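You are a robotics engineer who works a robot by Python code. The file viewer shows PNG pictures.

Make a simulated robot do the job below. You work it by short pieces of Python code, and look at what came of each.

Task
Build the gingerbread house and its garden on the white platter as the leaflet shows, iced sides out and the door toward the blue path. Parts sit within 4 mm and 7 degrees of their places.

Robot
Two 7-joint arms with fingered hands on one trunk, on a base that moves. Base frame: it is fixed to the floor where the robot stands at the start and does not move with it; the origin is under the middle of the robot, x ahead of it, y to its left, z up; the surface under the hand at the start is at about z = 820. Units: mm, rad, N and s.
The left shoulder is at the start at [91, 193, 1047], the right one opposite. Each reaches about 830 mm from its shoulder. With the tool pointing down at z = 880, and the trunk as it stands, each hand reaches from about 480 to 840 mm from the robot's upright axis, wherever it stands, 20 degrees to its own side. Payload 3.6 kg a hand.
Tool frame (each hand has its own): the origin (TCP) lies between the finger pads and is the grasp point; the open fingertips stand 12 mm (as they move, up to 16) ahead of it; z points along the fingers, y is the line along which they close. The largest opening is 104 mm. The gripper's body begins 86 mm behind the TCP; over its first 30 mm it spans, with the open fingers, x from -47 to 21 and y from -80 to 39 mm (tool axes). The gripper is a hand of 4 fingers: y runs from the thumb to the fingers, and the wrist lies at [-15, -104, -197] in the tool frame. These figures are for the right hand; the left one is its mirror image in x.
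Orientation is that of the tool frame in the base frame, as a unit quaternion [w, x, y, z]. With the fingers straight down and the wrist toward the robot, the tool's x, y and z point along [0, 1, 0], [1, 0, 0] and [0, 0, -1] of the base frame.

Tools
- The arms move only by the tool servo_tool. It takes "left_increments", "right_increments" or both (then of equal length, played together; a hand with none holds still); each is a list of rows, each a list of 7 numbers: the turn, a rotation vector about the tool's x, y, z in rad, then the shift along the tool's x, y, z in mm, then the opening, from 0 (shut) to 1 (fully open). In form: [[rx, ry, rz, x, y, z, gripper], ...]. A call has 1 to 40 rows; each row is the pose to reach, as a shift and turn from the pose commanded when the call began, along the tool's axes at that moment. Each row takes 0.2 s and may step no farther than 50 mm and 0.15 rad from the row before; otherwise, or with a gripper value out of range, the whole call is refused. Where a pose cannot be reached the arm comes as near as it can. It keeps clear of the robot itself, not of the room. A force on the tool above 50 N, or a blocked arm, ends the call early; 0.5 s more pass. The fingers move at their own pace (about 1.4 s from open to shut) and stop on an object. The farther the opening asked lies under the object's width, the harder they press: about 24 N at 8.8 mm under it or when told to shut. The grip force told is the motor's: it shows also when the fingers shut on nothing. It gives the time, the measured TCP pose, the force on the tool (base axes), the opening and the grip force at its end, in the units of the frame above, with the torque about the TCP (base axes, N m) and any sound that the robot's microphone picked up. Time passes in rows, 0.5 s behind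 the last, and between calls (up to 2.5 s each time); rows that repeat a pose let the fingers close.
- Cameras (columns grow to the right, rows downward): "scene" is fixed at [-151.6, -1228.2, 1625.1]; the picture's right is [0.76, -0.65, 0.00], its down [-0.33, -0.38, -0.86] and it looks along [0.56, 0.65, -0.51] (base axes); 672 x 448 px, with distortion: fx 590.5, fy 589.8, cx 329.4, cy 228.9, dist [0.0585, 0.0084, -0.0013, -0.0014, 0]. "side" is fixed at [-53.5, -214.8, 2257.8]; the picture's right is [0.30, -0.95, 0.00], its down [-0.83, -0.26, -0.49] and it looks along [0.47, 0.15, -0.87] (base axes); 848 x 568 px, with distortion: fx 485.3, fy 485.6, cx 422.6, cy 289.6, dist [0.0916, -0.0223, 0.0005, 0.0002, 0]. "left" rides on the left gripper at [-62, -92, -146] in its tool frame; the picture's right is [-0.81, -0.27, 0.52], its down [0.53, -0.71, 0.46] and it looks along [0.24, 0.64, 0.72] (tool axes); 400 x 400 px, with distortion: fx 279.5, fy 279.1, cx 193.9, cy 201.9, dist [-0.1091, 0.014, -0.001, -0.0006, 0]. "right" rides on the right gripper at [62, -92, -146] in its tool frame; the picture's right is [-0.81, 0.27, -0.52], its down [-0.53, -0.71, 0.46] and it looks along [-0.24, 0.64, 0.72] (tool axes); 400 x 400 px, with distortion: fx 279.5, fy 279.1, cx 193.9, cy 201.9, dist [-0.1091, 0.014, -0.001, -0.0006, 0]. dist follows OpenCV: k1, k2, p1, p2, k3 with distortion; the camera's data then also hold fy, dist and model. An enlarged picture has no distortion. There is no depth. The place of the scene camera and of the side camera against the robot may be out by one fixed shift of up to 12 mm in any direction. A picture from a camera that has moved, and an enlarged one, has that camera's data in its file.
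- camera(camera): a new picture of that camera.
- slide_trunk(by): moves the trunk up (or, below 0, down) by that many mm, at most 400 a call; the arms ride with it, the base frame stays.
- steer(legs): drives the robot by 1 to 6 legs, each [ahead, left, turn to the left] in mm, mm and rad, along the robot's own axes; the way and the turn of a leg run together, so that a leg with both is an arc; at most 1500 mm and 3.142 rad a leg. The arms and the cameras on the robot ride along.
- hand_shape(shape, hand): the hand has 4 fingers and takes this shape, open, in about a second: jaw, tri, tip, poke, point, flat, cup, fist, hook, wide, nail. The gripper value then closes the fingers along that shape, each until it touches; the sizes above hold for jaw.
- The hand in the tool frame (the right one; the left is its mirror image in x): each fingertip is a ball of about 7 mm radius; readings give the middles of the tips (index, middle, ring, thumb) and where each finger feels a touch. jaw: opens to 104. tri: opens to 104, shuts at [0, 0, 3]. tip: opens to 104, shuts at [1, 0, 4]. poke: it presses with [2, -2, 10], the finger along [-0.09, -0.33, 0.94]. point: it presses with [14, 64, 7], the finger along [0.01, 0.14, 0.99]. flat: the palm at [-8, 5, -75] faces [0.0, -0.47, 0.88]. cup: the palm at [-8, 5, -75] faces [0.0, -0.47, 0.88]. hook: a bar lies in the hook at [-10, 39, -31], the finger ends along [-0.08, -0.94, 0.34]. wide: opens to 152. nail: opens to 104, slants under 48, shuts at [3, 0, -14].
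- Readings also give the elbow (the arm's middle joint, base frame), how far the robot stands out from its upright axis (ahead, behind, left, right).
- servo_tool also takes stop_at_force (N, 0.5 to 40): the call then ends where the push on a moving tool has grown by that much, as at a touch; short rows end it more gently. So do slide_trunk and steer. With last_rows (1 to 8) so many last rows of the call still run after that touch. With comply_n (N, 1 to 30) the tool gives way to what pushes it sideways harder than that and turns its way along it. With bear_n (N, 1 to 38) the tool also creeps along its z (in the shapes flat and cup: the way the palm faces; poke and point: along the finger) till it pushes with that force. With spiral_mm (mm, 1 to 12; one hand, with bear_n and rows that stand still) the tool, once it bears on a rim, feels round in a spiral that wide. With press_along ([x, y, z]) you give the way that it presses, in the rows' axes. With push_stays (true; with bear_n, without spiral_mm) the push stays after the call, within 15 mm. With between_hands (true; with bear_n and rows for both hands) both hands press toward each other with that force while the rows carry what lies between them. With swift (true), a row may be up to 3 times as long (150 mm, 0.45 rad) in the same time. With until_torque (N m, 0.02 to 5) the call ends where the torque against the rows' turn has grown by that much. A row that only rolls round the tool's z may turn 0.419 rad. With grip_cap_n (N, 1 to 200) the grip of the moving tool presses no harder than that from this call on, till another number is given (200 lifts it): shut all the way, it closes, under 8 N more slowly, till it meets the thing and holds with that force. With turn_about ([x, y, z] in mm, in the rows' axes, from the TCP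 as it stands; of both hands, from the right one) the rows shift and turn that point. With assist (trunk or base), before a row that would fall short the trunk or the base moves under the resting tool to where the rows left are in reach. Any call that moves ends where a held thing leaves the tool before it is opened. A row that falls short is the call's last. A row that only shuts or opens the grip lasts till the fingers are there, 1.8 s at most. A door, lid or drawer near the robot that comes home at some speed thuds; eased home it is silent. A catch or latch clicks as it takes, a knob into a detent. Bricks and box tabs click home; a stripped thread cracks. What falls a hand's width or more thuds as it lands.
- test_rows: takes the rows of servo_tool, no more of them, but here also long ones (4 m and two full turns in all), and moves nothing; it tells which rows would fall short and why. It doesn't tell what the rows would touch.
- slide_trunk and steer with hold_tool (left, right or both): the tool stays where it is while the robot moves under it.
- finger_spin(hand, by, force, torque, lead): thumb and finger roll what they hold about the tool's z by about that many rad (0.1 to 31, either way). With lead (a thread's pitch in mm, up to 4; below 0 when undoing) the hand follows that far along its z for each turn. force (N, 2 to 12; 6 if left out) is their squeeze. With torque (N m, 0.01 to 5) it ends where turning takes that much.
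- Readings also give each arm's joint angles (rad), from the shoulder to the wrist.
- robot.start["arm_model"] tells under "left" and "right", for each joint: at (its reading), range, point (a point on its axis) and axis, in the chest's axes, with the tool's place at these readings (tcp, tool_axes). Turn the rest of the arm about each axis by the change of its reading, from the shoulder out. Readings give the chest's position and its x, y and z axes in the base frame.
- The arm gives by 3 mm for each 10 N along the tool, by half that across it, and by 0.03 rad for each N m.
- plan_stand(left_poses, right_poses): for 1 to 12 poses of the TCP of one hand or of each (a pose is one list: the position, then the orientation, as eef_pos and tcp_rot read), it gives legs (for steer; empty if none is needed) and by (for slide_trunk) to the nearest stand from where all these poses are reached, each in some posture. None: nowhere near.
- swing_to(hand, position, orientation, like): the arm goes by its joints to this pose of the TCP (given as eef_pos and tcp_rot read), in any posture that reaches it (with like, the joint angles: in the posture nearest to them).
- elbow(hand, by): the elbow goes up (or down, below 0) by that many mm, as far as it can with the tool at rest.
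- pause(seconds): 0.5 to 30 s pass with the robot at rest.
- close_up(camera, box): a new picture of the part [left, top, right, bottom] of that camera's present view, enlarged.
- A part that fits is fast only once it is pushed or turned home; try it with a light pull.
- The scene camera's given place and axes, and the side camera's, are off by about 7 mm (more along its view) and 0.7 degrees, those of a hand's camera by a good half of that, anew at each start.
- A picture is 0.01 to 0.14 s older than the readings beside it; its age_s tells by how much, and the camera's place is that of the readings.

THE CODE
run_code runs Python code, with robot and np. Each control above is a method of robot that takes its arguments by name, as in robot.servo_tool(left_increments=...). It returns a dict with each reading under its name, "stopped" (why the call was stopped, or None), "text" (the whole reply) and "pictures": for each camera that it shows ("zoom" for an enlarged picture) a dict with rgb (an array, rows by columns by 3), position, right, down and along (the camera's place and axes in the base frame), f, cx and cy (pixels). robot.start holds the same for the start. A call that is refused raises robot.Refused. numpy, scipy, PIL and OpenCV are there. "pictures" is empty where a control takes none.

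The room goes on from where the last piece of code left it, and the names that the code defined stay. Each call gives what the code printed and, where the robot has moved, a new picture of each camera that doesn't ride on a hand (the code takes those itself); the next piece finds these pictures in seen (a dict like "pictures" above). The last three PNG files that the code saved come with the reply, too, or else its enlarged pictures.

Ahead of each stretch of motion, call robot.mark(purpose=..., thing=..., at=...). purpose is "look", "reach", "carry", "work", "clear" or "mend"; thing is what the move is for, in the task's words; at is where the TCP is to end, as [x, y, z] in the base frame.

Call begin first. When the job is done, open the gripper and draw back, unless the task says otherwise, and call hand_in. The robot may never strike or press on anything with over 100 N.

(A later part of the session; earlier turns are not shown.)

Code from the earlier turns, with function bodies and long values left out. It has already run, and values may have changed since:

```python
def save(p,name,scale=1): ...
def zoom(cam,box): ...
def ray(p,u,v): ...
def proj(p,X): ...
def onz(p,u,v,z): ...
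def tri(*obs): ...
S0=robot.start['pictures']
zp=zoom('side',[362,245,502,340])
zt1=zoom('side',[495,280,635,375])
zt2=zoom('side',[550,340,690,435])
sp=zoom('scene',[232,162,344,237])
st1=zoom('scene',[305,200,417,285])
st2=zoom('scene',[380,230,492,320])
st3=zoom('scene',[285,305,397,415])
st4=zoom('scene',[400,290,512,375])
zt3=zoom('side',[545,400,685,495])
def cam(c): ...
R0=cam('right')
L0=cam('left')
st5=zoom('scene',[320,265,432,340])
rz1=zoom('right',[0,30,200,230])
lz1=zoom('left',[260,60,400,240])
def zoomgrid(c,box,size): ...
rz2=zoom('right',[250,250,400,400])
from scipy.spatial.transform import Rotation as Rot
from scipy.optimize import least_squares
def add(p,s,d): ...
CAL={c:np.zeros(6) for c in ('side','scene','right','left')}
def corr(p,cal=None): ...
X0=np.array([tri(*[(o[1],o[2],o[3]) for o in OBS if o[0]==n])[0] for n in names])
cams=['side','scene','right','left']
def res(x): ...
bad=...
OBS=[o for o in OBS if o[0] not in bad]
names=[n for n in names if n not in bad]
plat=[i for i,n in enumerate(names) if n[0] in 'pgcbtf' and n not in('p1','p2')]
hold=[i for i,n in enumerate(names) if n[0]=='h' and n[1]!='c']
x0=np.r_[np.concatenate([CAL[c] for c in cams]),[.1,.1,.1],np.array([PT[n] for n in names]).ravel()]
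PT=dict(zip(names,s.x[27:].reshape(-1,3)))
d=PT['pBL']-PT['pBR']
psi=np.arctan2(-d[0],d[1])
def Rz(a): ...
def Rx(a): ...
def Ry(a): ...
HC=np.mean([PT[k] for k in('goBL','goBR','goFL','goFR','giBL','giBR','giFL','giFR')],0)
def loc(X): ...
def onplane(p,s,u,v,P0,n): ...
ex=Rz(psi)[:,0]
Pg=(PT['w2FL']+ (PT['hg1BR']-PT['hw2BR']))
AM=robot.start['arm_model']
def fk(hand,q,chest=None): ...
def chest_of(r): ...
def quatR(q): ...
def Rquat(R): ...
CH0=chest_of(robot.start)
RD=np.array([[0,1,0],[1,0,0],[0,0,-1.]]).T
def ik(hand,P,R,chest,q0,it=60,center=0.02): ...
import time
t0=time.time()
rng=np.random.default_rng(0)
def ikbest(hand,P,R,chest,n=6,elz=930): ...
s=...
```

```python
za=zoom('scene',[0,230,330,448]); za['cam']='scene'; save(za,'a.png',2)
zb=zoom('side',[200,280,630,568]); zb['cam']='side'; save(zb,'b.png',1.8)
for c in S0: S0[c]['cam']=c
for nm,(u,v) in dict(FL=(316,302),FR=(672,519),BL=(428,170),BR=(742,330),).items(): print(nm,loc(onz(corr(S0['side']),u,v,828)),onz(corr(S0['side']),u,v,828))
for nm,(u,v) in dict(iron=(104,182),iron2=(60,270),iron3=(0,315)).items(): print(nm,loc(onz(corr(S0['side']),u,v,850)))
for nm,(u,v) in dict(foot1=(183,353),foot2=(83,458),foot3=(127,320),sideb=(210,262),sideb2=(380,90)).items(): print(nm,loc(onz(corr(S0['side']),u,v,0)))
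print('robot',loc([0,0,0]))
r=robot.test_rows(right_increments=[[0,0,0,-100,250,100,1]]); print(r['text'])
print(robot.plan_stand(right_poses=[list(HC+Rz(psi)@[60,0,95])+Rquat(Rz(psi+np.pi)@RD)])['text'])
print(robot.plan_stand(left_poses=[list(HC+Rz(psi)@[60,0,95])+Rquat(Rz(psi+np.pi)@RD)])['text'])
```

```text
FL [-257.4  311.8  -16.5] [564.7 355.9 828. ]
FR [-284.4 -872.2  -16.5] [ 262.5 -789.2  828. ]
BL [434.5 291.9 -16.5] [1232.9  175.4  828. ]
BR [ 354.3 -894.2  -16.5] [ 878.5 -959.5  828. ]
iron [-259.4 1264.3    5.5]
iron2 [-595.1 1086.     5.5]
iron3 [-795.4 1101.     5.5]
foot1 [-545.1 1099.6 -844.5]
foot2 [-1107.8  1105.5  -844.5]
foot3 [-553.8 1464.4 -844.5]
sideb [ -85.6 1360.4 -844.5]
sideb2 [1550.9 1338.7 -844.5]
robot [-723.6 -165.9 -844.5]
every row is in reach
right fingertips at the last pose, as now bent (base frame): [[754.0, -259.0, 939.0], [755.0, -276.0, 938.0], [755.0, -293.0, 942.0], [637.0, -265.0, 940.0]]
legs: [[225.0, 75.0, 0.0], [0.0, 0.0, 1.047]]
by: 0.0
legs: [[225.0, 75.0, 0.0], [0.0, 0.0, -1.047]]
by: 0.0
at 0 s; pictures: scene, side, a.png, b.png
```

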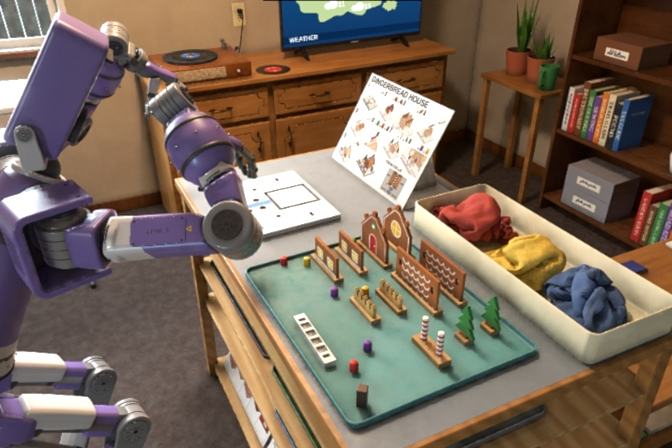

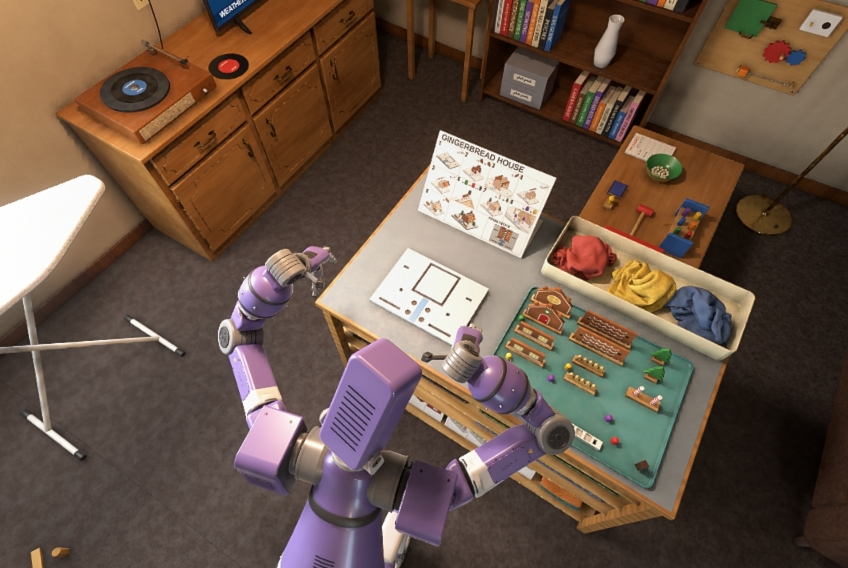

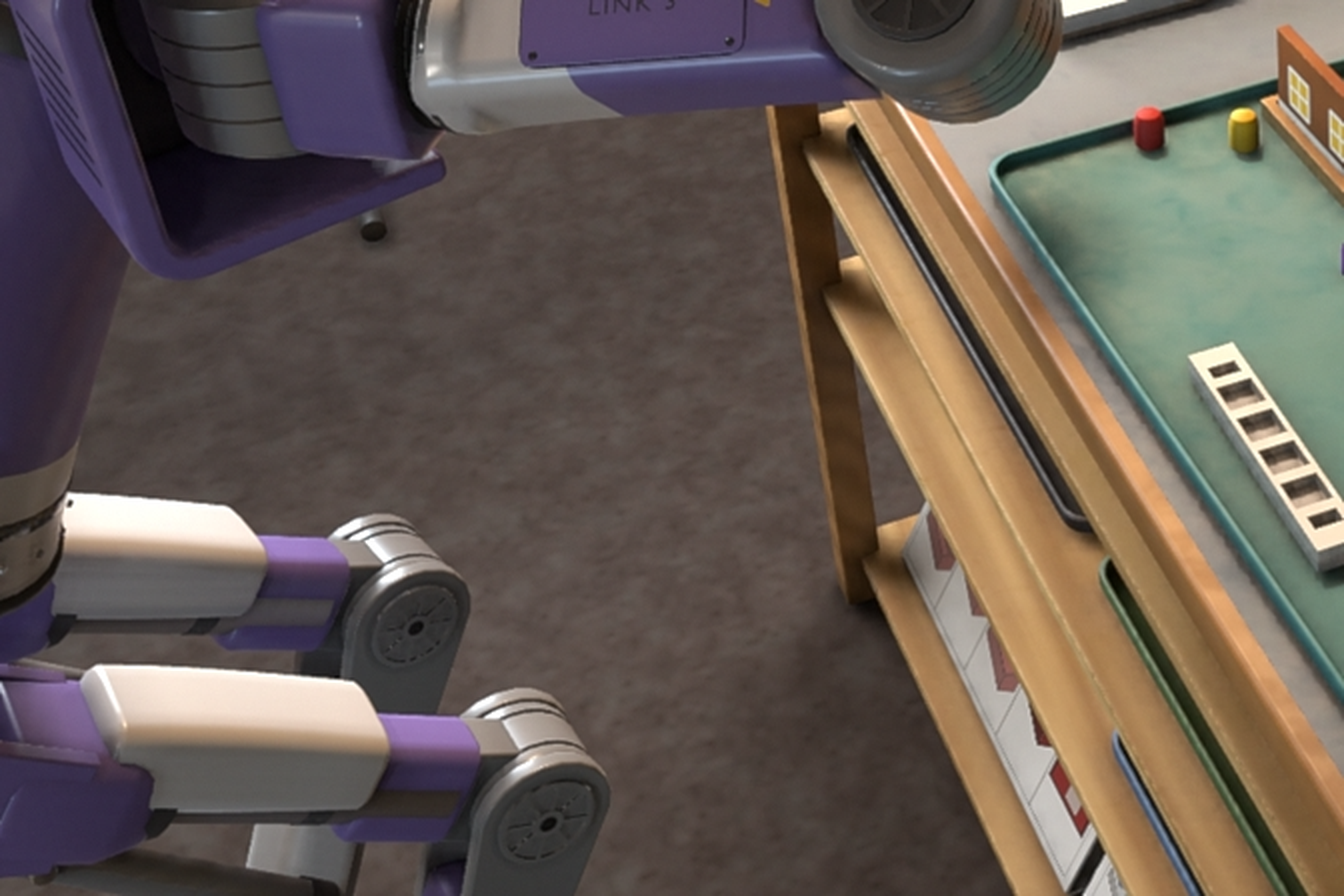

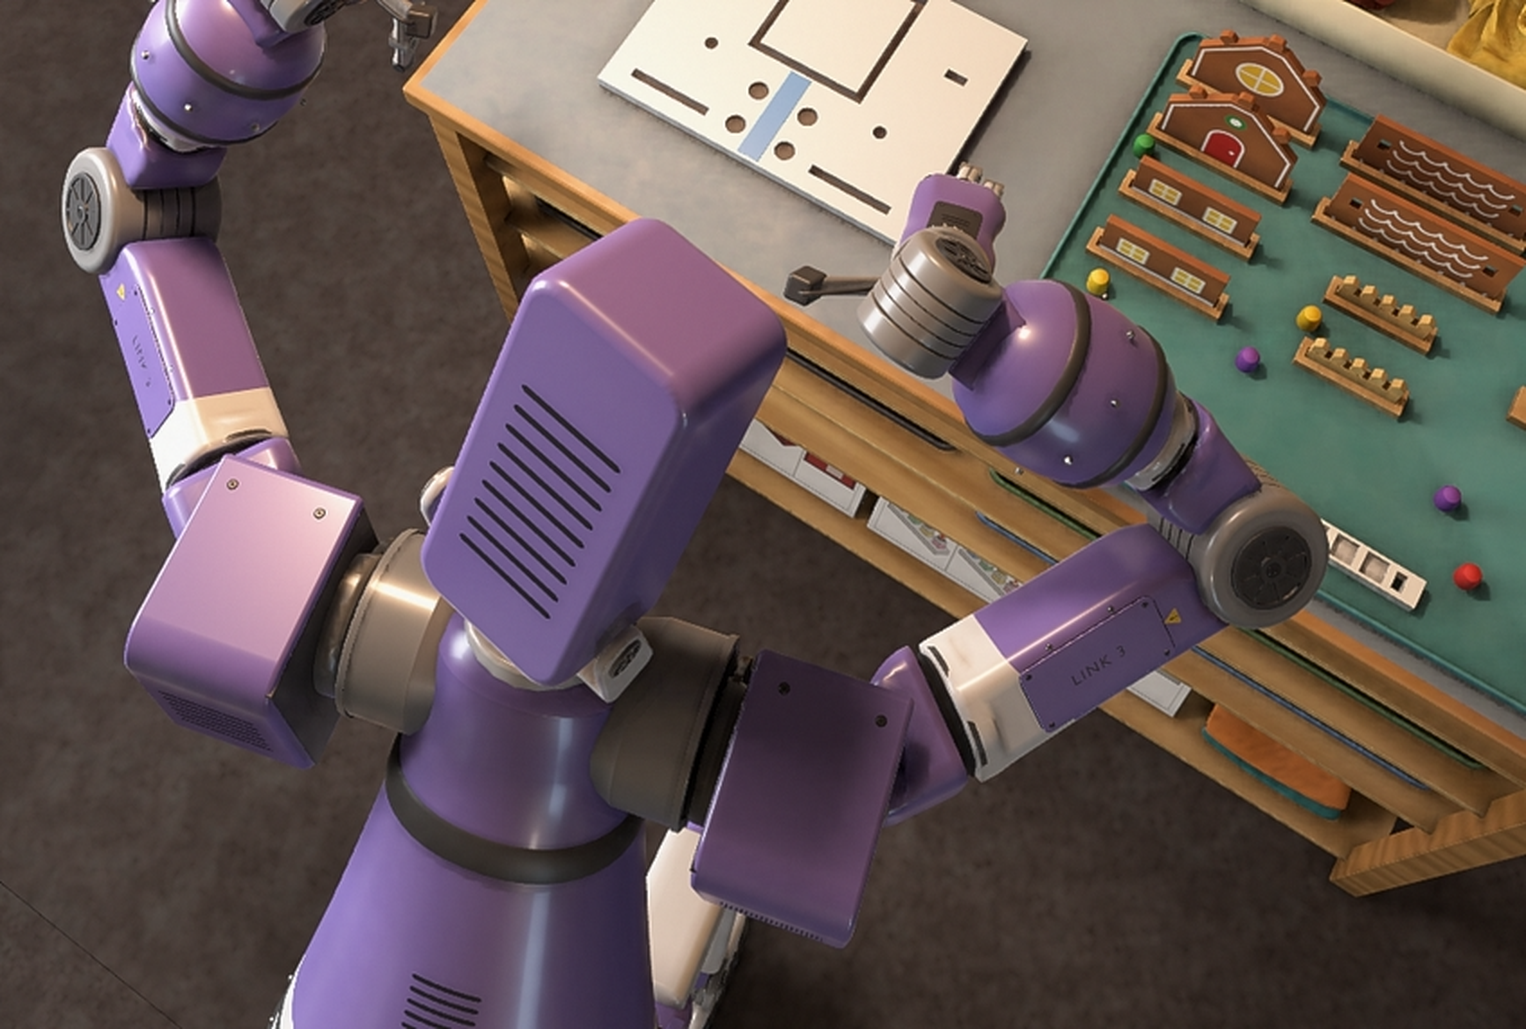

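```python
for y in (-100,-140,-180): print(y,onplane(za,2,548,823,np.array([0,y,0.]),np.array([0,1.,0])),onplane(za,2,608,790,np.array([0,y,0.]),np.array([0,1.,0])))
for y in (30,60,90): print(y,onplane(za,2,416,627,np.array([0,y,0.]),np.array([0,1.,0])))
print('leg',loc(onplane(za,2,872,570,HC+Rz(psi)@[-257,0,0],ex)),loc(onz(corr(za),858/2,600/2,0)))
RP=Rz(psi)
def W(x,y=None,z=None):
    v=np.array(x if y is None else [x,y,z],float); return HC+RP@v
def chest_at(bx,by,bh,dz=0,dx=0):
    # base at local (bx,by), heading bh relative to platter axes; result in local coords
    R=Rz(bh); return (np.array([bx,by,0])+R@(CH0[0]+[2.3+dx,0,dz])-[0,0,HC[2]], R@CH0[1])
def feas(hand,P,R,ch,n=5):
    o=ikbest(hand,np.array(P,float),R,ch,n,elz=110)
    if not o: return ' --- '
    m,q,pts=o[0]; return '%.2f/%d'%(m,np.linalg.norm(pts[5]-pts[1]))
for b in [(-520,-170,0),(-520,-250,0),(-500,-100,0.7),(-500,-200,0.9),(-500,0,0.9)]:
  for dz in (0,200):
    ch=chest_at(*b,dz)
    print(b,dz,'pick0',feas('right',[124,-360,85],RD,ch),'place180',[feas('right',[60,0,85],Rx(np.radians(t))@Rz(np.pi)@RD,ch) for t in (-40,0,40)])
```

```text
-100 [ 149.8 -100.   405.8] [ 190.2 -100.   405.4]
-140 [ 139.  -140.   448.9] [ 178.  -140.   448.6]
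-180 [ 128.1 -180.   492.1] [ 165.7 -180.   491.7]
30 [135.   30.  485.4]
60 [141.9  60.  458.2]
90 [148.8  90.  431.1]
leg [-257.   113.9 -646.9] [-234.4  290.7 -844.5]
(-520, -170, 0) 0 pick0 0.68/452 place180 [' --- ', ' --- ', ' --- ']
(-520, -170, 0) 200 pick0 0.92/461 place180 [' --- ', ' --- ', ' --- ']
(-520, -250, 0) 0 pick0 0.65/457 place180 [' --- ', ' --- ', ' --- ']
(-520, -250, 0) 200 pick0 0.56/466 place180 [' --- ', ' --- ', ' --- ']
(-500, -100, 0.7) 0 pick0 0.40/383 place180 [' --- ', '0.14/516', '0.39/476']
(-500, -100, 0.7) 200 pick0 0.54/393 place180 [' --- ', '0.39/524', '0.70/499']
(-500, -200, 0.9) 0 pick0 0.40/345 place180 [' --- ', '0.12/530', '0.65/475']
(-500, -200, 0.9) 200 pick0 0.44/357 place180 [' --- ', '0.44/538', '0.65/499']
(-500, 0, 0.9) 0 pick0 0.35/459 place180 [' --- ', '0.17/466', '0.29/462']
(-500, 0, 0.9) 200 pick0 0.77/468 place180 ['0.15/521', '0.39/474', '0.64/486']
at 0 s; pictures: none, as the robot has not moved
```

```python
src=r'''
import numpy as np, cv2, copy
from scipy.spatial.transform import Rotation as Rot
from scipy.optimize import least_squares
from scipy.ndimage import map_coordinates, gaussian_filter
class Mesh:
    def __init__(s): s.seg=[];s.nrm=[];s.kind=[];s.tri=[]
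    def edge(s,a,b,n1,n2,k=0): s.seg.append((a,b)); s.nrm.append((n1,n2)); s.kind.append(k)
    def prism(s,poly,a0,a1,ax='x',hole=False,skip=(),solid=True,ends=(0,1),sides=True):
        # poly counter-clockwise in (y,z) for ax x, in (x,y) for ax z
        P=(lambda p,a:(a,p[0],p[1])) if ax=='x' else (lambda p,a:(p[0],p[1],a))
        n=len(poly); poly=np.array(poly,float); d=np.roll(poly,-1,0)-poly
        N=np.stack([d[:,1],-d[:,0]],1); N/=np.linalg.norm(N,axis=1)[:,None]+1e-9
        if hole: N=-N
        for i in range(n):
            j=(i+1)%n
            if i not in skip:
                if 0 in ends: s.edge(P(poly[i],a0),P(poly[j],a0),P(N[i],0),P((0,0),-1))
                if 1 in ends: s.edge(P(poly[i],a1),P(poly[j],a1),P(N[i],0),P((0,0),1))
            if sides and n<20 and i not in skip and (i-1)%n not in skip: s.edge(P(poly[i],a0),P(poly[i],a1),P(N[i],0),P(N[i-1],0))
            if solid and not hole:
                s.tri+= [(P(poly[i],a0),P(poly[j],a0),P(poly[j],a1)),(P(poly[i],a0),P(poly[j],a1),P(poly[i],a1))]
                if 0<i<n-1: s.tri+=[(P(poly[0],a),P(poly[i],a),P(poly[j],a)) for a in(a0,a1)]
    def lathe(s,prof,rings=(),n=36,c=(0,0)):
        th=np.arange(n+1)*2*np.pi/n; C,S=np.cos(th),np.sin(th); cm,sm=np.cos(th+np.pi/n),np.sin(th+np.pi/n)
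        NN=[]
        for k in range(len(prof)-1):
            (r0,z0),(r1,z1)=prof[k],prof[k+1]; L=np.hypot(z1-z0,r1-r0); NN.append(((z1-z0)/L,-(r1-r0)/L))
        for k in range(len(prof)-1):
            (r0,z0),(r1,z1)=prof[k],prof[k+1]; nr,nz=NN[k]
            for i in range(n):
                A=(c[0]+r0*C[i],c[1]+r0*S[i],z0);B=(c[0]+r1*C[i],c[1]+r1*S[i],z1);A2=(c[0]+r0*C[i+1],c[1]+r0*S[i+1],z0);B2=(c[0]+r1*C[i+1],c[1]+r1*S[i+1],z1)
                if abs(nr)>.05: s.edge(A,B,(nr*cm[i],nr*sm[i],nz),(nr*cm[i-1 if i else n-1],nr*sm[i-1 if i else n-1],nz),1)
                if k>0: s.edge(A,A2,(nr*cm[i],nr*sm[i],nz),(NN[k-1][0]*cm[i],NN[k-1][0]*sm[i],NN[k-1][1]),0 if k in rings else 1)
                if i%3==0:
                    A3=(c[0]+r0*C[i+3],c[1]+r0*S[i+3],z0);B3=(c[0]+r1*C[i+3],c[1]+r1*S[i+3],z1); s.tri+=[(A,A3,B3),(A,B3,B)]
    def done(s):
        s.seg=np.array(s.seg,float);s.nrm=np.array(s.nrm,float);s.kind=np.array(s.kind);s.tri=np.array(s.tri,float).reshape(-1,3,3); return s
def rect(x0,x1,y0,y1): return [(x0,y0),(x1,y0),(x1,y1),(x0,y1)]
def circ(x,y,r,n=24): return [(x+r*np.cos(a),y+r*np.sin(a)) for a in np.arange(n)*2*np.pi/n]
def m_platter(D):
    m=Mesh(); m.prism(rect(D['p_f'],D['p_b'],-D['p_w'],D['p_w']),-10,0,'z',ends=(1,),sides=False,solid=False)
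    H=lambda p,h=True: m.prism(p,-5,0,'z',hole=h,ends=(1,),sides=False,solid=False)
    gx,gy,g=D['p_gx'],D['p_gy'],D['p_g']/2
    H(rect(-gx-g,gx+g,-gy-g,gy+g)); H(rect(-gx+g,gx-g,-gy+g,gy-g),False)
    for s in(1,-1):
        H(circ(D['p_cx'],s*D['p_cy'],D['p_cr'])); H(circ(D['p_d1'],s*D['p_dy'],D['p_dr'])); H(circ(D['p_d2'],s*D['p_dy'],D['p_dr']))
        H(rect(D['p_tx']-g,D['p_tx']+g,s*D['p_ty']-D['p_tl'],s*D['p_ty']+D['p_tl'])); H(rect(D['p_fx']-g,D['p_fx']+g,s*D['p_fy']-D['p_fl'],s*D['p_fy']+D['p_fl']))
    m.tri+=[((D['p_f'],-D['p_w'],0),(D['p_b'],-D['p_w'],0),(D['p_b'],D['p_w'],0)),((D['p_f'],-D['p_w'],0),(D['p_f'],D['p_w'],0),(D['p_b'],D['p_w'],0))]
    return m.done()
def tabpoly(D,c,u,n,h):
    w=D['g_tw'];k=D['g_tk'];c=np.array(c);u=np.array(u);n=np.array(n)
    return [c+w*u,c+w*u+(h-D['g_tc'])*n,c+k*u+h*n,c-k*u+h*n,c-w*u+(h-D['g_tc'])*n,c-w*u]
def m_gable(D):
    m=Mesh(); t=D['t']/2; w,he,ht,hf=D['g_w'],D['g_he'],D['g_ht'],D['g_hf']; b=D['g_b']; ch=D['ch']
    m.prism([(-w,b),(w,b),(w,he),(hf,ht),(-hf,ht),(-w,he)],-t,t)
    m.prism(tabpoly(D,(0,ht),(1,0),(0,1),D['g_th']),-t,t,skip=(5,))
    d=np.array([w-hf,he-ht]); d/=np.linalg.norm(d); c=np.array([hf,ht])+d*D['g_ts']; n=np.array([-d[1],d[0]])
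    m.prism(tabpoly(D,c,d,n,D['g_sh']),-t,t,skip=(5,))
    m.prism(tabpoly(D,c*[-1,1],d*[1,-1],n*[-1,1],D['g_sh']),-t,t,skip=(5,))
    return m.done()
def m_wall(D):
    m=Mesh(); t=D['t']/2; m.prism(rect(-D['w_w'],D['w_w'],D['w_b'],D['w_h']),-t,t); return m.done()
def m_roof(D):
    m=Mesh(); t=D['r_t']/2; m.prism(rect(-D['r_w'],D['r_w'],D['r_b'],D['r_h']),-t,t)
    for s in(1,-1): m.prism(rect(s*D['r_hy']-D['r_hw'],s*D['r_hy']+D['r_hw'],D['r_hz']-D['r_hh'],D['r_hz']+D['r_hh']),-t,t,hole=True,sides=False)
    return m.done()
def m_ridge(D):
    m=Mesh(); h=D['d_h']; m.prism(rect(-D['d_w'],D['d_w'],-D['d_l'],D['d_l']),0,h,'z')
    for s in(1,-1):
        m.prism(rect(-D['d_hw'],D['d_hw'],s*D['d_hy']-D['d_hl'],s*D['d_hy']+D['d_hl']),0,h,'z',hole=True,sides=False,ends=(1,))
        for k in(.5,1.5): m.prism(rect(-D['d_p'],D['d_p'],s*k*D['d_s']-D['d_p'],s*k*D['d_s']+D['d_p']),0,h,'z',hole=True,sides=False,ends=(1,))
    return m.done()
def m_drop(D):
    m=Mesh(); r=D['u_r']; m.lathe([(0,0),(r-D['u_c'],0),(r,D['u_c']*1.5),(r,D['u_s']),(D['u_t'],D['u_h']),(0,D['u_h'])],rings=(4,)); return m.done()
def m_cane(D):
    m=Mesh(); r=D['c_r']; m.lathe([(0,D['c_b']),(r-1,D['c_b']),(r,D['c_b']+1.5),(r,D['c_h']-1),(r-1,D['c_h']),(0,D['c_h'])]); return m.done()
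def m_chim(D):
    m=Mesh(); w=D['k_w']; m.prism(rect(-w,w,-w,w),0,D['k_h'],'z'); return m.done()
def m_tree(D):
    m=Mesh(); t=D['t']/2
    m.prism(rect(-D['e_w'],D['e_w'],D['e_b'],D['e_z1']),-t,t,skip=(2,))
    m.prism([(-D['e_w1'],D['e_z1']),(D['e_w1'],D['e_z1']),(D['e_v1'],D['e_z2']),(-D['e_v1'],D['e_z2'])],-t,t,skip=(2,))
    m.prism([(-D['e_w2'],D['e_z2']),(D['e_w2'],D['e_z2']),(D['e_v2'],D['e_z3']),(-D['e_v2'],D['e_z3'])],-t,t,skip=(0,2))
    m.prism([(-D['e_w3'],D['e_z3']),(D['e_w3'],D['e_z3']),(.5,D['e_h']),(-.5,D['e_h'])],-t,t,skip=(0,2))
    return m.done()
def m_fence(D):
    m=Mesh(); t=D['t']/2; w=D['f_w']; pw=D['f_p']
    m.prism(rect(-w,w,D['f_b'],D['f_z1']),-t,t,skip=(2,))
    for k in range(5):
        y=(k-2)*(w-pw)/2; m.prism([(y-pw,D['f_z1']),(y+pw,D['f_z1']),(y+pw,D['f_z2']),(y,D['f_h']),(y-pw,D['f_z2'])],-t,t,skip=(0,))
    return m.done()
def m_holder(key,wk='h_w',hk='h_h'):
    def f(D):
        m=Mesh(); m.prism(rect(-D[wk],D[wk],-D[key],D[key]),0,D[hk],'z'); return m.done()
    return f
def occluded(o,X,T,eps=0.4):
    if len(T)==0 or len(X)==0: return np.zeros(len(X),bool)
    d=X-o; L=np.linalg.norm(d,axis=1); d=d/L[:,None]
    e1=T[:,1]-T[:,0]; e2=T[:,2]-T[:,0]; s=o-T[:,0]
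    N=np.cross(e2,e1); A=np.cross(e2,s); Q=np.cross(s,e1)
    det=d@N.T; det[np.abs(det)<1e-9]=1e-9
    u=(d@A.T)/det; v=(d@Q.T)/det; t=np.sum(e2*Q,1)[None]/det
    return ((u>=0)&(v>=0)&(u+v<=1)&(t>1)&(t<L[:,None]-eps)).any(1)
'''
exec(src)
D=dict(t=7,ch=0,p_f=-163.7,p_b=74.7,p_w=159.5,p_gx=59.5,p_gy=55.75,p_g=8.7,p_cx=-79.5,p_cy=89.9,p_cr=6.3,p_d1=-99.4,p_d2=-139.2,p_dy=26,p_dr=9.3,p_tx=5.2,p_ty=121.7,p_tl=10.2,p_fx=-142.2,p_fy=95,p_fl=40.2,
 g_w=59.2,g_he=63.5,g_ht=112.3,g_hf=11,g_b=0,g_tw=6.5,g_tk=4.5,g_tc=4,g_th=11,g_ts=35,g_sh=11,w_w=54.5,w_b=0,w_h=61,r_t=7,r_w=77.7,r_b=0,r_h=82.6,r_hy=59.7,r_hw=4.9,r_hz=50.7,r_hh=7.4,
 d_h=12.5,d_w=12.1,d_l=77.7,d_hw=7.4,d_hy=59.6,d_hl=4.9,d_p=9.3,d_s=24.5,u_r=8.2,u_c=1,u_s=15,u_t=6,u_h=20,c_r=5.4,c_b=0,c_h=68,k_w=8.2,k_h=36,
 e_w=9.3,e_b=0,e_z1=20,e_w1=26,e_v1=10,e_z2=42,e_w2=19,e_v2=7,e_z3=60,e_w3=14,e_h=80,f_w=39.3,f_p=5.5,f_b=0,f_z1=24,f_z2=35,f_h=41,h_w=11.2,h_h=10.2,hl_g=66.5,hl_w=63,hl_r=85,hl_f=47,hl_t=17,hl_c=44.7,hc_w=14.4,hc_h=12.7)
for nm,(u,v) in dict(tip=(791,172),l3=(724,229),r3=(831,322),l2=(693,295),r2=(838,426),l1=(663,369),r1=(846,536),v2=(746,258),v1=(722,328),trunk=(780,518),trunkL=(714,455)).items(): print(nm,loc(onplane(st4,2,u,v,W(55.2,0,0),ex)))
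for nm,(u,v) in dict(tip5=(623,477),sh5R=(636,522),z1R=(636,573),bR=(635,640),tip1=(429,272),sh1=(416,282),z1L=(415,331),sh5L=(606,488)).items(): print(nm,loc(onplane(st5,2,u,v,W(-74.4,0,0),ex)))
print('cane',loc(tri((corr(zt2),1001/1.8,518/1.8),(corr(st4),357/2,290/2))[0]),loc(tri((corr(zt2),1186/1.8,613/1.8),(corr(st4),521/2,450/2))[0]))
print('chim',tri((corr(zt3),1075/1.8,684/1.8),(corr(st3),847/2,677/2)),loc(tri((corr(zt3),1075/1.8,684/1.8),(corr(st3),847/2,677/2))[0]))
print('green',loc(onz(corr(zt1),311/1.8,398/1.8,HC[2]+6.6)),'red1',loc(onz(corr(za),1149/2,114/2,HC[2]+6.6)))
print([loc(onz(corr(zt3),u/1.8,v/1.8,HC[2]+22)) for u,v in[(1087,639),(1123,707),(1064,729),(1028,662)]])
print('floor',loc(onplane(st1,2,654,811,W(-16.6,0,0),ex)),loc(onplane(sp,2,1302,682,W(74.7,0,0),ex)),loc(onplane(sp,2,1303,665,W(74.7,0,0),ex)))
```

```text
tip [  55.2 -709.2   71.6]
l3 [  55.2 -693.7   47.6]
r3 [  55.2 -724.8   48. ]
l2 [  55.2 -687.7   27.7]
r2 [  55.2 -730.4   27.7]
l1 [  55.2 -682.1    5.7]
r1 [  55.2 -736.5    6.2]
v2 [  55.2 -700.5   45.6]
v1 [  55.2 -696.7   26.3]
trunk [  55.2 -718.9   -3. ]
trunkL [  55.2 -699.1   -2.7]
tip5 [ -74.4 -573.    27.8]
sh5R [ -74.4 -577.8   21.3]
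z1R [ -74.4 -578.4   10.7]
bR [ -74.4 -578.9   -3.7]
tip1 [ -74.4 -505.1   27.3]
sh1 [ -74.4 -500.4   22.1]
z1L [ -74.4 -500.4   11.1]
sh5L [ -74.4 -567.6   21.7]
cane [ -22.4 -684.5   55.2] [ -22.4 -734.3   55.1]
chim (array([ 364.8, -700.2,  869.8]), [0.3, 0.3]) [-205.7 -761.8   25.4]
green [  33.2 -299.3    6.6] red1 [-152.2 -295.5    6.6]
[array([-192.7, -761.6,   22. ]), array([-203.9, -774.7,   22. ]), array([-216.5, -763.9,   22. ]), array([-205.7, -750.9,   22. ])]
floor [ -16.6 -421.   -15.8] [  74.7 -159.   -16. ] [  74.7 -159.4  -11.3]
at 0 s; pictures: none, as the robot has not moved
```

```python
src2=r'''
def T4(R=np.eye(3),t=(0,0,0)):
    T=np.eye(4);T[:3,:3]=R;T[:3,3]=t;return T
def ap(T,X): return np.asarray(X)@T[:3,:3].T+T[:3,3]
inv=np.linalg.inv
def lcam(p,cal=None):
    q=corr(p,cal); A=RP.T@np.array([q['right'],q['down'],q['along']]).T; o=RP.T@(q['position']-HC)
    if 'off' in p: A=p['off'][:3,:3]@A; o=ap(p['off'],o)
    return o,A
def lproj(p,X,oc=None):
    o,A=oc if oc is not None else lcam(p)
    return proj(dict(p,position=o,right=A[:,0],down=A[:,1],along=A[:,2]),X)
def lray(p,u,v):
    o,A=lcam(p); return ray(dict(p,position=o,right=A[:,0],down=A[:,1],along=A[:,2]),u,v)
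def prep(p):
    if 'img' not in p: p['img']=gaussian_filter(p['rgb'].astype(np.float32),(0.7,0.7,0))
    return p['img']
MC={}
def mesh(o,DD=None):
    if DD is not None: return o['m'](DD)
    k=(o['m'],tuple(D.values()))
    if k not in MC: MC[k]=o['m'](D)
    return MC[k]
def samples(p,name,OB,step=4,extra=None):
    ob=OB[name]; m=mesh(ob); T=ob['T']; oc=lcam(p); o=oc[0]; ol=ap(inv(T),o); h,w=p['rgb'].shape[:2]
    v=ol-m.seg.mean(1); v/=np.linalg.norm(v,axis=1)[:,None]; dn=np.einsum('ij,ikj->ik',v,m.nrm)
    ok=np.where(m.kind==0,(dn.max(1)>0.12),(dn[:,0]>0)!=(dn[:,1]>0))
    S=ap(T,m.seg.reshape(-1,3)); dep=((S-o)@oc[1][:,2]).reshape(-1,2).min(1); ok&=dep>20
    U=lproj(p,S,oc).reshape(-1,2,2); L=np.linalg.norm(U[:,1]-U[:,0],axis=1); L3=np.linalg.norm(m.seg[:,1]-m.seg[:,0],axis=1)
    I=[];tt=[]
    for i in np.nonzero(ok)[0]:
        n=int(min(L[i]/step,40 if L[i]<300 else 80)+rng.random())
        if n==0: continue
        mg=min(2.5/L[i],.5) if L3[i]>3.5 else 0
        I+=[i]*n; tt+=list(mg+(1-2*mg)*(np.arange(n)+.5)/n)
    I=np.array(I,int);tt=np.array(tt)
    if len(I)==0: return I,tt,np.zeros((0,2)),np.zeros((0,2))
    X=ap(T,m.seg[I,0]*(1-tt[:,None])+m.seg[I,1]*tt[:,None]); u=lproj(p,X,oc)
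    k=(u[:,0]>6)&(u[:,0]<w-7)&(u[:,1]>6)&(u[:,1]<h-7); I,tt,X,u=I[k],tt[k],X[k],u[k]
    if len(I)==0: return I,tt,u,u
    cen=X.mean(0); Ts=[ap(b['T'],mesh(b).tri.reshape(-1,3)).reshape(-1,3,3) for n2,b in OB.items() if np.linalg.norm(b['T'][:3,3]-T[:3,3])<260 and not b.get('ghost') or n2==name]
    k=~occluded(o,X,np.concatenate(Ts))
    for (a,b,r) in p.get('caps',()):
        for c in np.linspace(a,b,max(2,int(np.linalg.norm(np.array(a)-b)/r*2)+1)):
            d=X-o; Ld=np.linalg.norm(d,axis=1); s=(d@(c-o))/Ld; k&=~((np.linalg.norm(c-o)**2-s**2<r*r)&(s<Ld+r*.3))
    I,tt,u=I[k],tt[k],u[k]
    t=U[I,1]-U[I,0]; t/=np.linalg.norm(t,axis=1)[:,None]
    return I,tt,u,np.stack([-t[:,1],t[:,0]],1)
def robotcol(c):
    r,g,b=c[:,0],c[:,1],c[:,2]; return (b>g*1.15+6)&(r>g*1.02)
def measure(p,u,n,R,thr=4,okf=None):
    im=prep(p); s=np.arange(-R-1.5,R+1.51,.5); t=np.stack([n[:,1],-n[:,0]],1)
    P=u[:,None,None]+s[None,:,None,None]*n[:,None,None]+np.array([-1.5,0,1.5])[None,None,:,None]*t[:,None,None]
    C=np.stack([map_coordinates(im[...,c],[P[...,1],P[...,0]],order=1,mode='nearest').mean(2) for c in range(3)],-1)
    G=np.linalg.norm(C[:,2:]-C[:,:-2],axis=2); ss=s[1:-1]
    pk=np.zeros_like(G,bool); pk[:,1:-1]=(G[:,1:-1]>=G[:,:-2])&(G[:,1:-1]>G[:,2:])&(G[:,1:-1]>thr)
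    sc=np.where(pk,np.sqrt(np.minimum(G,40))*np.exp(-.5*(ss/(R*.6))**2),0); j=sc.argmax(1); a=np.arange(len(u)); ok=sc[a,j]>0; j=np.clip(j,1,len(ss)-2)
    g0,g1,g2=G[a,j-1],G[a,j],G[a,j+1]; d=ss[j]+.5*np.clip(.5*(g0-g2)/(g0-2*g1+g2-1e-6),-1,1)
    m=u+d[:,None]*n
    cs=[np.stack([map_coordinates(im[...,c],[(m+k*2.5*n)[:,1],(m+k*2.5*n)[:,0]],order=1,mode='nearest') for c in range(3)],-1) for k in(-1,1)]
    if okf is not None: ok&=okf(cs[0])|okf(cs[1])
    return m,ok,np.clip(g1/15,.3,1)
def isbrown(c): return (c[:,0]>c[:,1]*1.18)&(c[:,1]>c[:,2]*1.05)
def iswhite(c): return (c.min(1)>110)&(c.min(1)>.62*c.max(1))&~robotcol(c)
def isgreen(c): return (c[:,1]>c[:,0]*1.25)&(c[:,1]>c[:,2]*1.3)
def istan(c): return (c[:,0]>c[:,1]*1.05)&(c[:,1]>c[:,2]*1.25)
def isred(c): return (c[:,0]>c[:,1]*1.8)&(c[:,0]>c[:,2]*1.8)
def isyel(c): return (c[:,0]>c[:,2]*1.9)&(c[:,1]>c[:,2]*1.6)
def ispur(c): return (c[:,2]>c[:,1]*1.45)&(c[:,0]>c[:,1]*1.15)
def iscane(c): return isred(c)|iswhite(c)
def ischoc(c): return (c[:,0]>c[:,1]*1.1)&(c[:,0]<170)&(c[:,0]>c[:,2]*1.1)
def match(pics,names,OB,Rmm,step=4):
    M=[]
    for p in pics:
        o=lcam(p)[0]
        for nm in names:
            I,tt,u,n=samples(p,nm,OB,step)
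            if len(I)==0: continue
            ppm=p['f']/np.linalg.norm(OB[nm]['T'][:3,3]-o)
            m,ok,wt=measure(p,u,n,max(2,round(Rmm*ppm)),okf=OB[nm].get('ok'))
            if ok.sum()>0: M.append(dict(p=p,nm=nm,I=I[ok],t=tt[ok][:,None],m=m[ok],n=n[ok],w=wt[ok],ppm=ppm,tot=len(I)))
    return M
def dT(v,T,c=(0,0,0)):
    c=ap(T,c); R=Rot.from_rotvec(v[3:]).as_matrix(); return T4(R,c-R@c+v[:3])@T
def fit(pics,free,OB,dims=(),cal=(),Rs=(2.5,1.5,1,.8),step=4,sig=None,extra=None,calp=None,use=(),verbose=True):
    # free: name -> sigma of [x,y,z,rx,ry,rz] (0 fixed), in local axes about the object's centre 'c'
    names=list(free)+[n for n in use if n not in free]; T0={n:OB[n]['T'].copy() for n in names}; D0=dict(D)
    idx={n:np.nonzero(free[n])[0] for n in free}; nx=sum(len(i) for i in idx.values())
    x=np.r_[np.zeros(nx),[D[k] for k in dims],np.concatenate([CAL[c] for c in cal]) if cal else []]
    def unpack(x):
        Ts=dict(T0);k=0;pr=[]
        for n in free:
            v=np.zeros(6); v[idx[n]]=x[k:k+len(idx[n])]; k+=len(idx[n]); pr+=list(v[idx[n]]/np.array(free[n],float)[idx[n]]); Ts[n]=dT(v,T0[n],OB[n].get('c',(0,0,0)))
        DD=dict(D0)
        for d in dims: DD[d]=x[k]; pr.append((x[k]-D0[d])/2); k+=1
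        cc=dict(CAL)
        for c in cal: cc[c]=x[k:k+6]; k+=6
        if calp: pr+=list(calp(cc))
        return Ts,DD,cc,np.array(pr)
    mc={}
    def gm(n,DD):
        if not dims: return mesh(OB[n])
        f=OB[n]['m']
        if f not in mc:
            class Spy(dict):
                def __getitem__(s,k): used.add(k); return dict.__getitem__(s,k)
            used=set(); f(Spy(DD)); mc[f]=(sorted(used),{})
        ks,c=mc[f]; key=tuple(DD[k] for k in ks)
        if key not in c: c[key]=f(DD)
        return c[key]
    def resid(x,M):
        Ts,DD,cc,pr=unpack(x); r=[]; oc={}
        for q in M:
            p=q['p']
            if id(p) not in oc: oc[id(p)]=lcam(p,cc)
            sg=gm(q['nm'],DD).seg[q['I']]; X=ap(Ts[q['nm']],sg[:,0]*(1-q['t'])+sg[:,1]*q['t'])
            r.append(np.sum((lproj(p,X,oc[id(p)])-q['m'])*q['n'],1))
        return r,pr
    eps=np.r_[np.concatenate([np.array([.02]*3+[2e-4]*3)[idx[n]] for n in free]) if free else [],[.02]*len(dims),[2e-5,2e-5,2e-5,.02,.02,.02]*len(cal)]
    for Rmm in Rs:
        M=match(pics,names,OB,Rmm,step)
        if not M: print('no edges'); return None
        for it in range(2):
            r,pr=resid(x,M); r=np.concatenate(r); J=[];Jp=[]
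            for i in range(len(x)):
                x2=x.copy();x2[i]+=eps[i]; r2,p2=resid(x2,M); J.append((np.concatenate(r2)-r)/eps[i]); Jp.append((p2-pr)/eps[i])
            J=np.array(J).T;Jp=np.array(Jp).T
            sg=np.concatenate([np.full(len(q['I']),np.hypot(.5,.12*q['ppm'])) for q in M]); cs=np.concatenate([np.full(len(q['I']),max(.7,.35*Rmm*q['ppm'])) for q in M]); w0=np.concatenate([q['w'] for q in M])/sg**2/8
            dx=np.zeros(len(x))
            for k in range(8):
                e=r+J@dx; w=w0/(1+(e/cs)**2)**2; H=J.T@(J*w[:,None])+Jp.T@Jp; dx=-np.linalg.solve(H,J.T@(w*r)+Jp.T@pr)
            x=x+dx
            if len(x)>30: break
        Ts,DD,cc,pr=unpack(x)
        for n in free: OB[n]['T']=Ts[n]
        D.update({k:float(v) for k,v in DD.items()}); CAL.update(cc)
    r,_=resid(x,M); sd=np.sqrt(np.diag(inv(H)))
    for q,e in zip(M,r): q['e']=e
    if verbose:
        k=0
        for n in names:
            st={}
            for q in M:
                if q['nm']==n: st.setdefault(q['p']['cam'],[]).append((q['e']/q['ppm'],q['tot']))
            s=sd[k:k+len(idx[n])]*np.array([1,1,1,57,57,57])[idx[n]] if n in free else []; k+=len(s)
            print(n,pstr(OB[n]['T']),'sd',np.round(s,2).tolist(),{c:'%d/%d %.2f'%(sum(len(a) for a,b in v),sum(b for a,b in v),np.median(np.abs(np.concatenate([a for a,b in v])))) for c,v in st.items()})
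    return M
def pstr(T):
    y,p,r=Rot.from_matrix(T[:3,:3]).as_euler('ZYX',degrees=True); return '[%.1f %.1f %.1f | yaw %.1f p %.1f r %.1f]'%(*T[:3,3],y,p,r)
def overlay(p,names,OB,s=2,M=None):
    im=cv2.resize(p['rgb'],None,fx=s,fy=s,interpolation=cv2.INTER_CUBIC)
    for nm in names:
        for u in samples(p,nm,OB,3)[2]: cv2.circle(im,tuple(np.round(((u+.5)*s-.5)*16).astype(int).tolist()),14,(0,255,255) if nm!='plat' else (255,0,255),-1,cv2.LINE_AA,4)
    return im
'''
exec(src2)
ZF=-14.5
def mk(m,x,y,ok,yaw=0,z=ZF,c=(0,0,0)): return dict(m=m,T=T4(Rz(yaw),(x,y,z)),ok=ok,c=c)
D.update(g_he=65,g_ht=113.8,w_h=62.4,r_h=84,r_hz=52.2,u_h=21,u_s=16,c_h=69.6,k_h=39.8,k_w=8.3,d_h=14,e_z1=20.4,e_w1=27.2,e_v1=12,e_z2=41.8,e_w2=21.3,e_v2=8.5,e_z3=62,e_w3=15.5,e_h=86,e_w=9.7,f_z1=25.4,f_z2=36.2,f_h=42,h_h=11.4,hc_h=13.9)
hg,hw,hr,hf,ht=[m_holder(k) for k in('hl_g','hl_w','hl_r','hl_f','hl_t')]; hc=m_holder('hl_c','hc_w','hc_h')
OB=dict(plat=mk(m_platter,0,0,iswhite,z=0),
 gF=mk(m_gable,58.7,-360.3,isbrown,c=(0,0,60)),gB=mk(m_gable,123.4,-360.3,isbrown,c=(0,0,60)),w1=mk(m_wall,-70.3,-359.5,isbrown,c=(0,0,30)),w2=mk(m_wall,-5.8,-359.6,isbrown,c=(0,0,30)),
 r1=mk(m_roof,58.2,-540.2,isbrown,c=(0,0,42)),r2=mk(m_roof,123.2,-540.3,isbrown,c=(0,0,42)),rd=mk(m_ridge,-209.3,-576.4,iswhite,yaw=-.0355,c=(0,0,7)),
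 f1=mk(m_fence,-70.8,-539.5,istan,c=(0,0,20)),f2=mk(m_fence,-6,-539.5,istan,c=(0,0,20)),t1=mk(m_tree,58.5,-709,lambda c:isgreen(c)|isbrown(c),c=(0,0,40)),t2=mk(m_tree,123.4,-708.6,lambda c:isgreen(c)|isbrown(c),c=(0,0,40)),
 c1=mk(m_cane,-22.4,-684.5,iscane,c=(0,0,35)),c2=mk(m_cane,-22.4,-734.3,iscane,c=(0,0,35)),ch=mk(m_chim,-205.7,-761.8,ischoc,yaw=np.radians(49),c=(0,0,20)),
 y1=mk(m_drop,-104.4,-321.4,isyel),y2=mk(m_drop,-41.5,-489.8,isyel),p1=mk(m_drop,-102.3,-459.8,ispur),p2=mk(m_drop,-126.4,-645.4,ispur),re1=mk(m_drop,-152.2,-295.5,isred),re2=mk(m_drop,-176.8,-681.2,isred),gr=mk(m_drop,33.2,-299.3,isgreen))
for n in('y1','y2','p1','p2','re1','re2','gr'): OB[n]['c']=(0,0,10)
for n,m in dict(gF=hg,gB=hg,w1=hw,w2=hw,r1=hr,r2=hr,f1=hf,f2=hf,t1=ht,t2=ht).items(): OB['h'+n]=mk(m,*OB[n]['T'][:2,3],istan)
OB['hc']=mk(hc,-21.9,-709.1,istan)
save(overlay(zt1,list(OB),OB,1.8),'a.png'); save(overlay(st4,list(OB),OB),'b.png'); save(overlay(st1,list(OB),OB),'c.png')
```

```text
at 0 s; pictures: a.png, b.png, c.png
```

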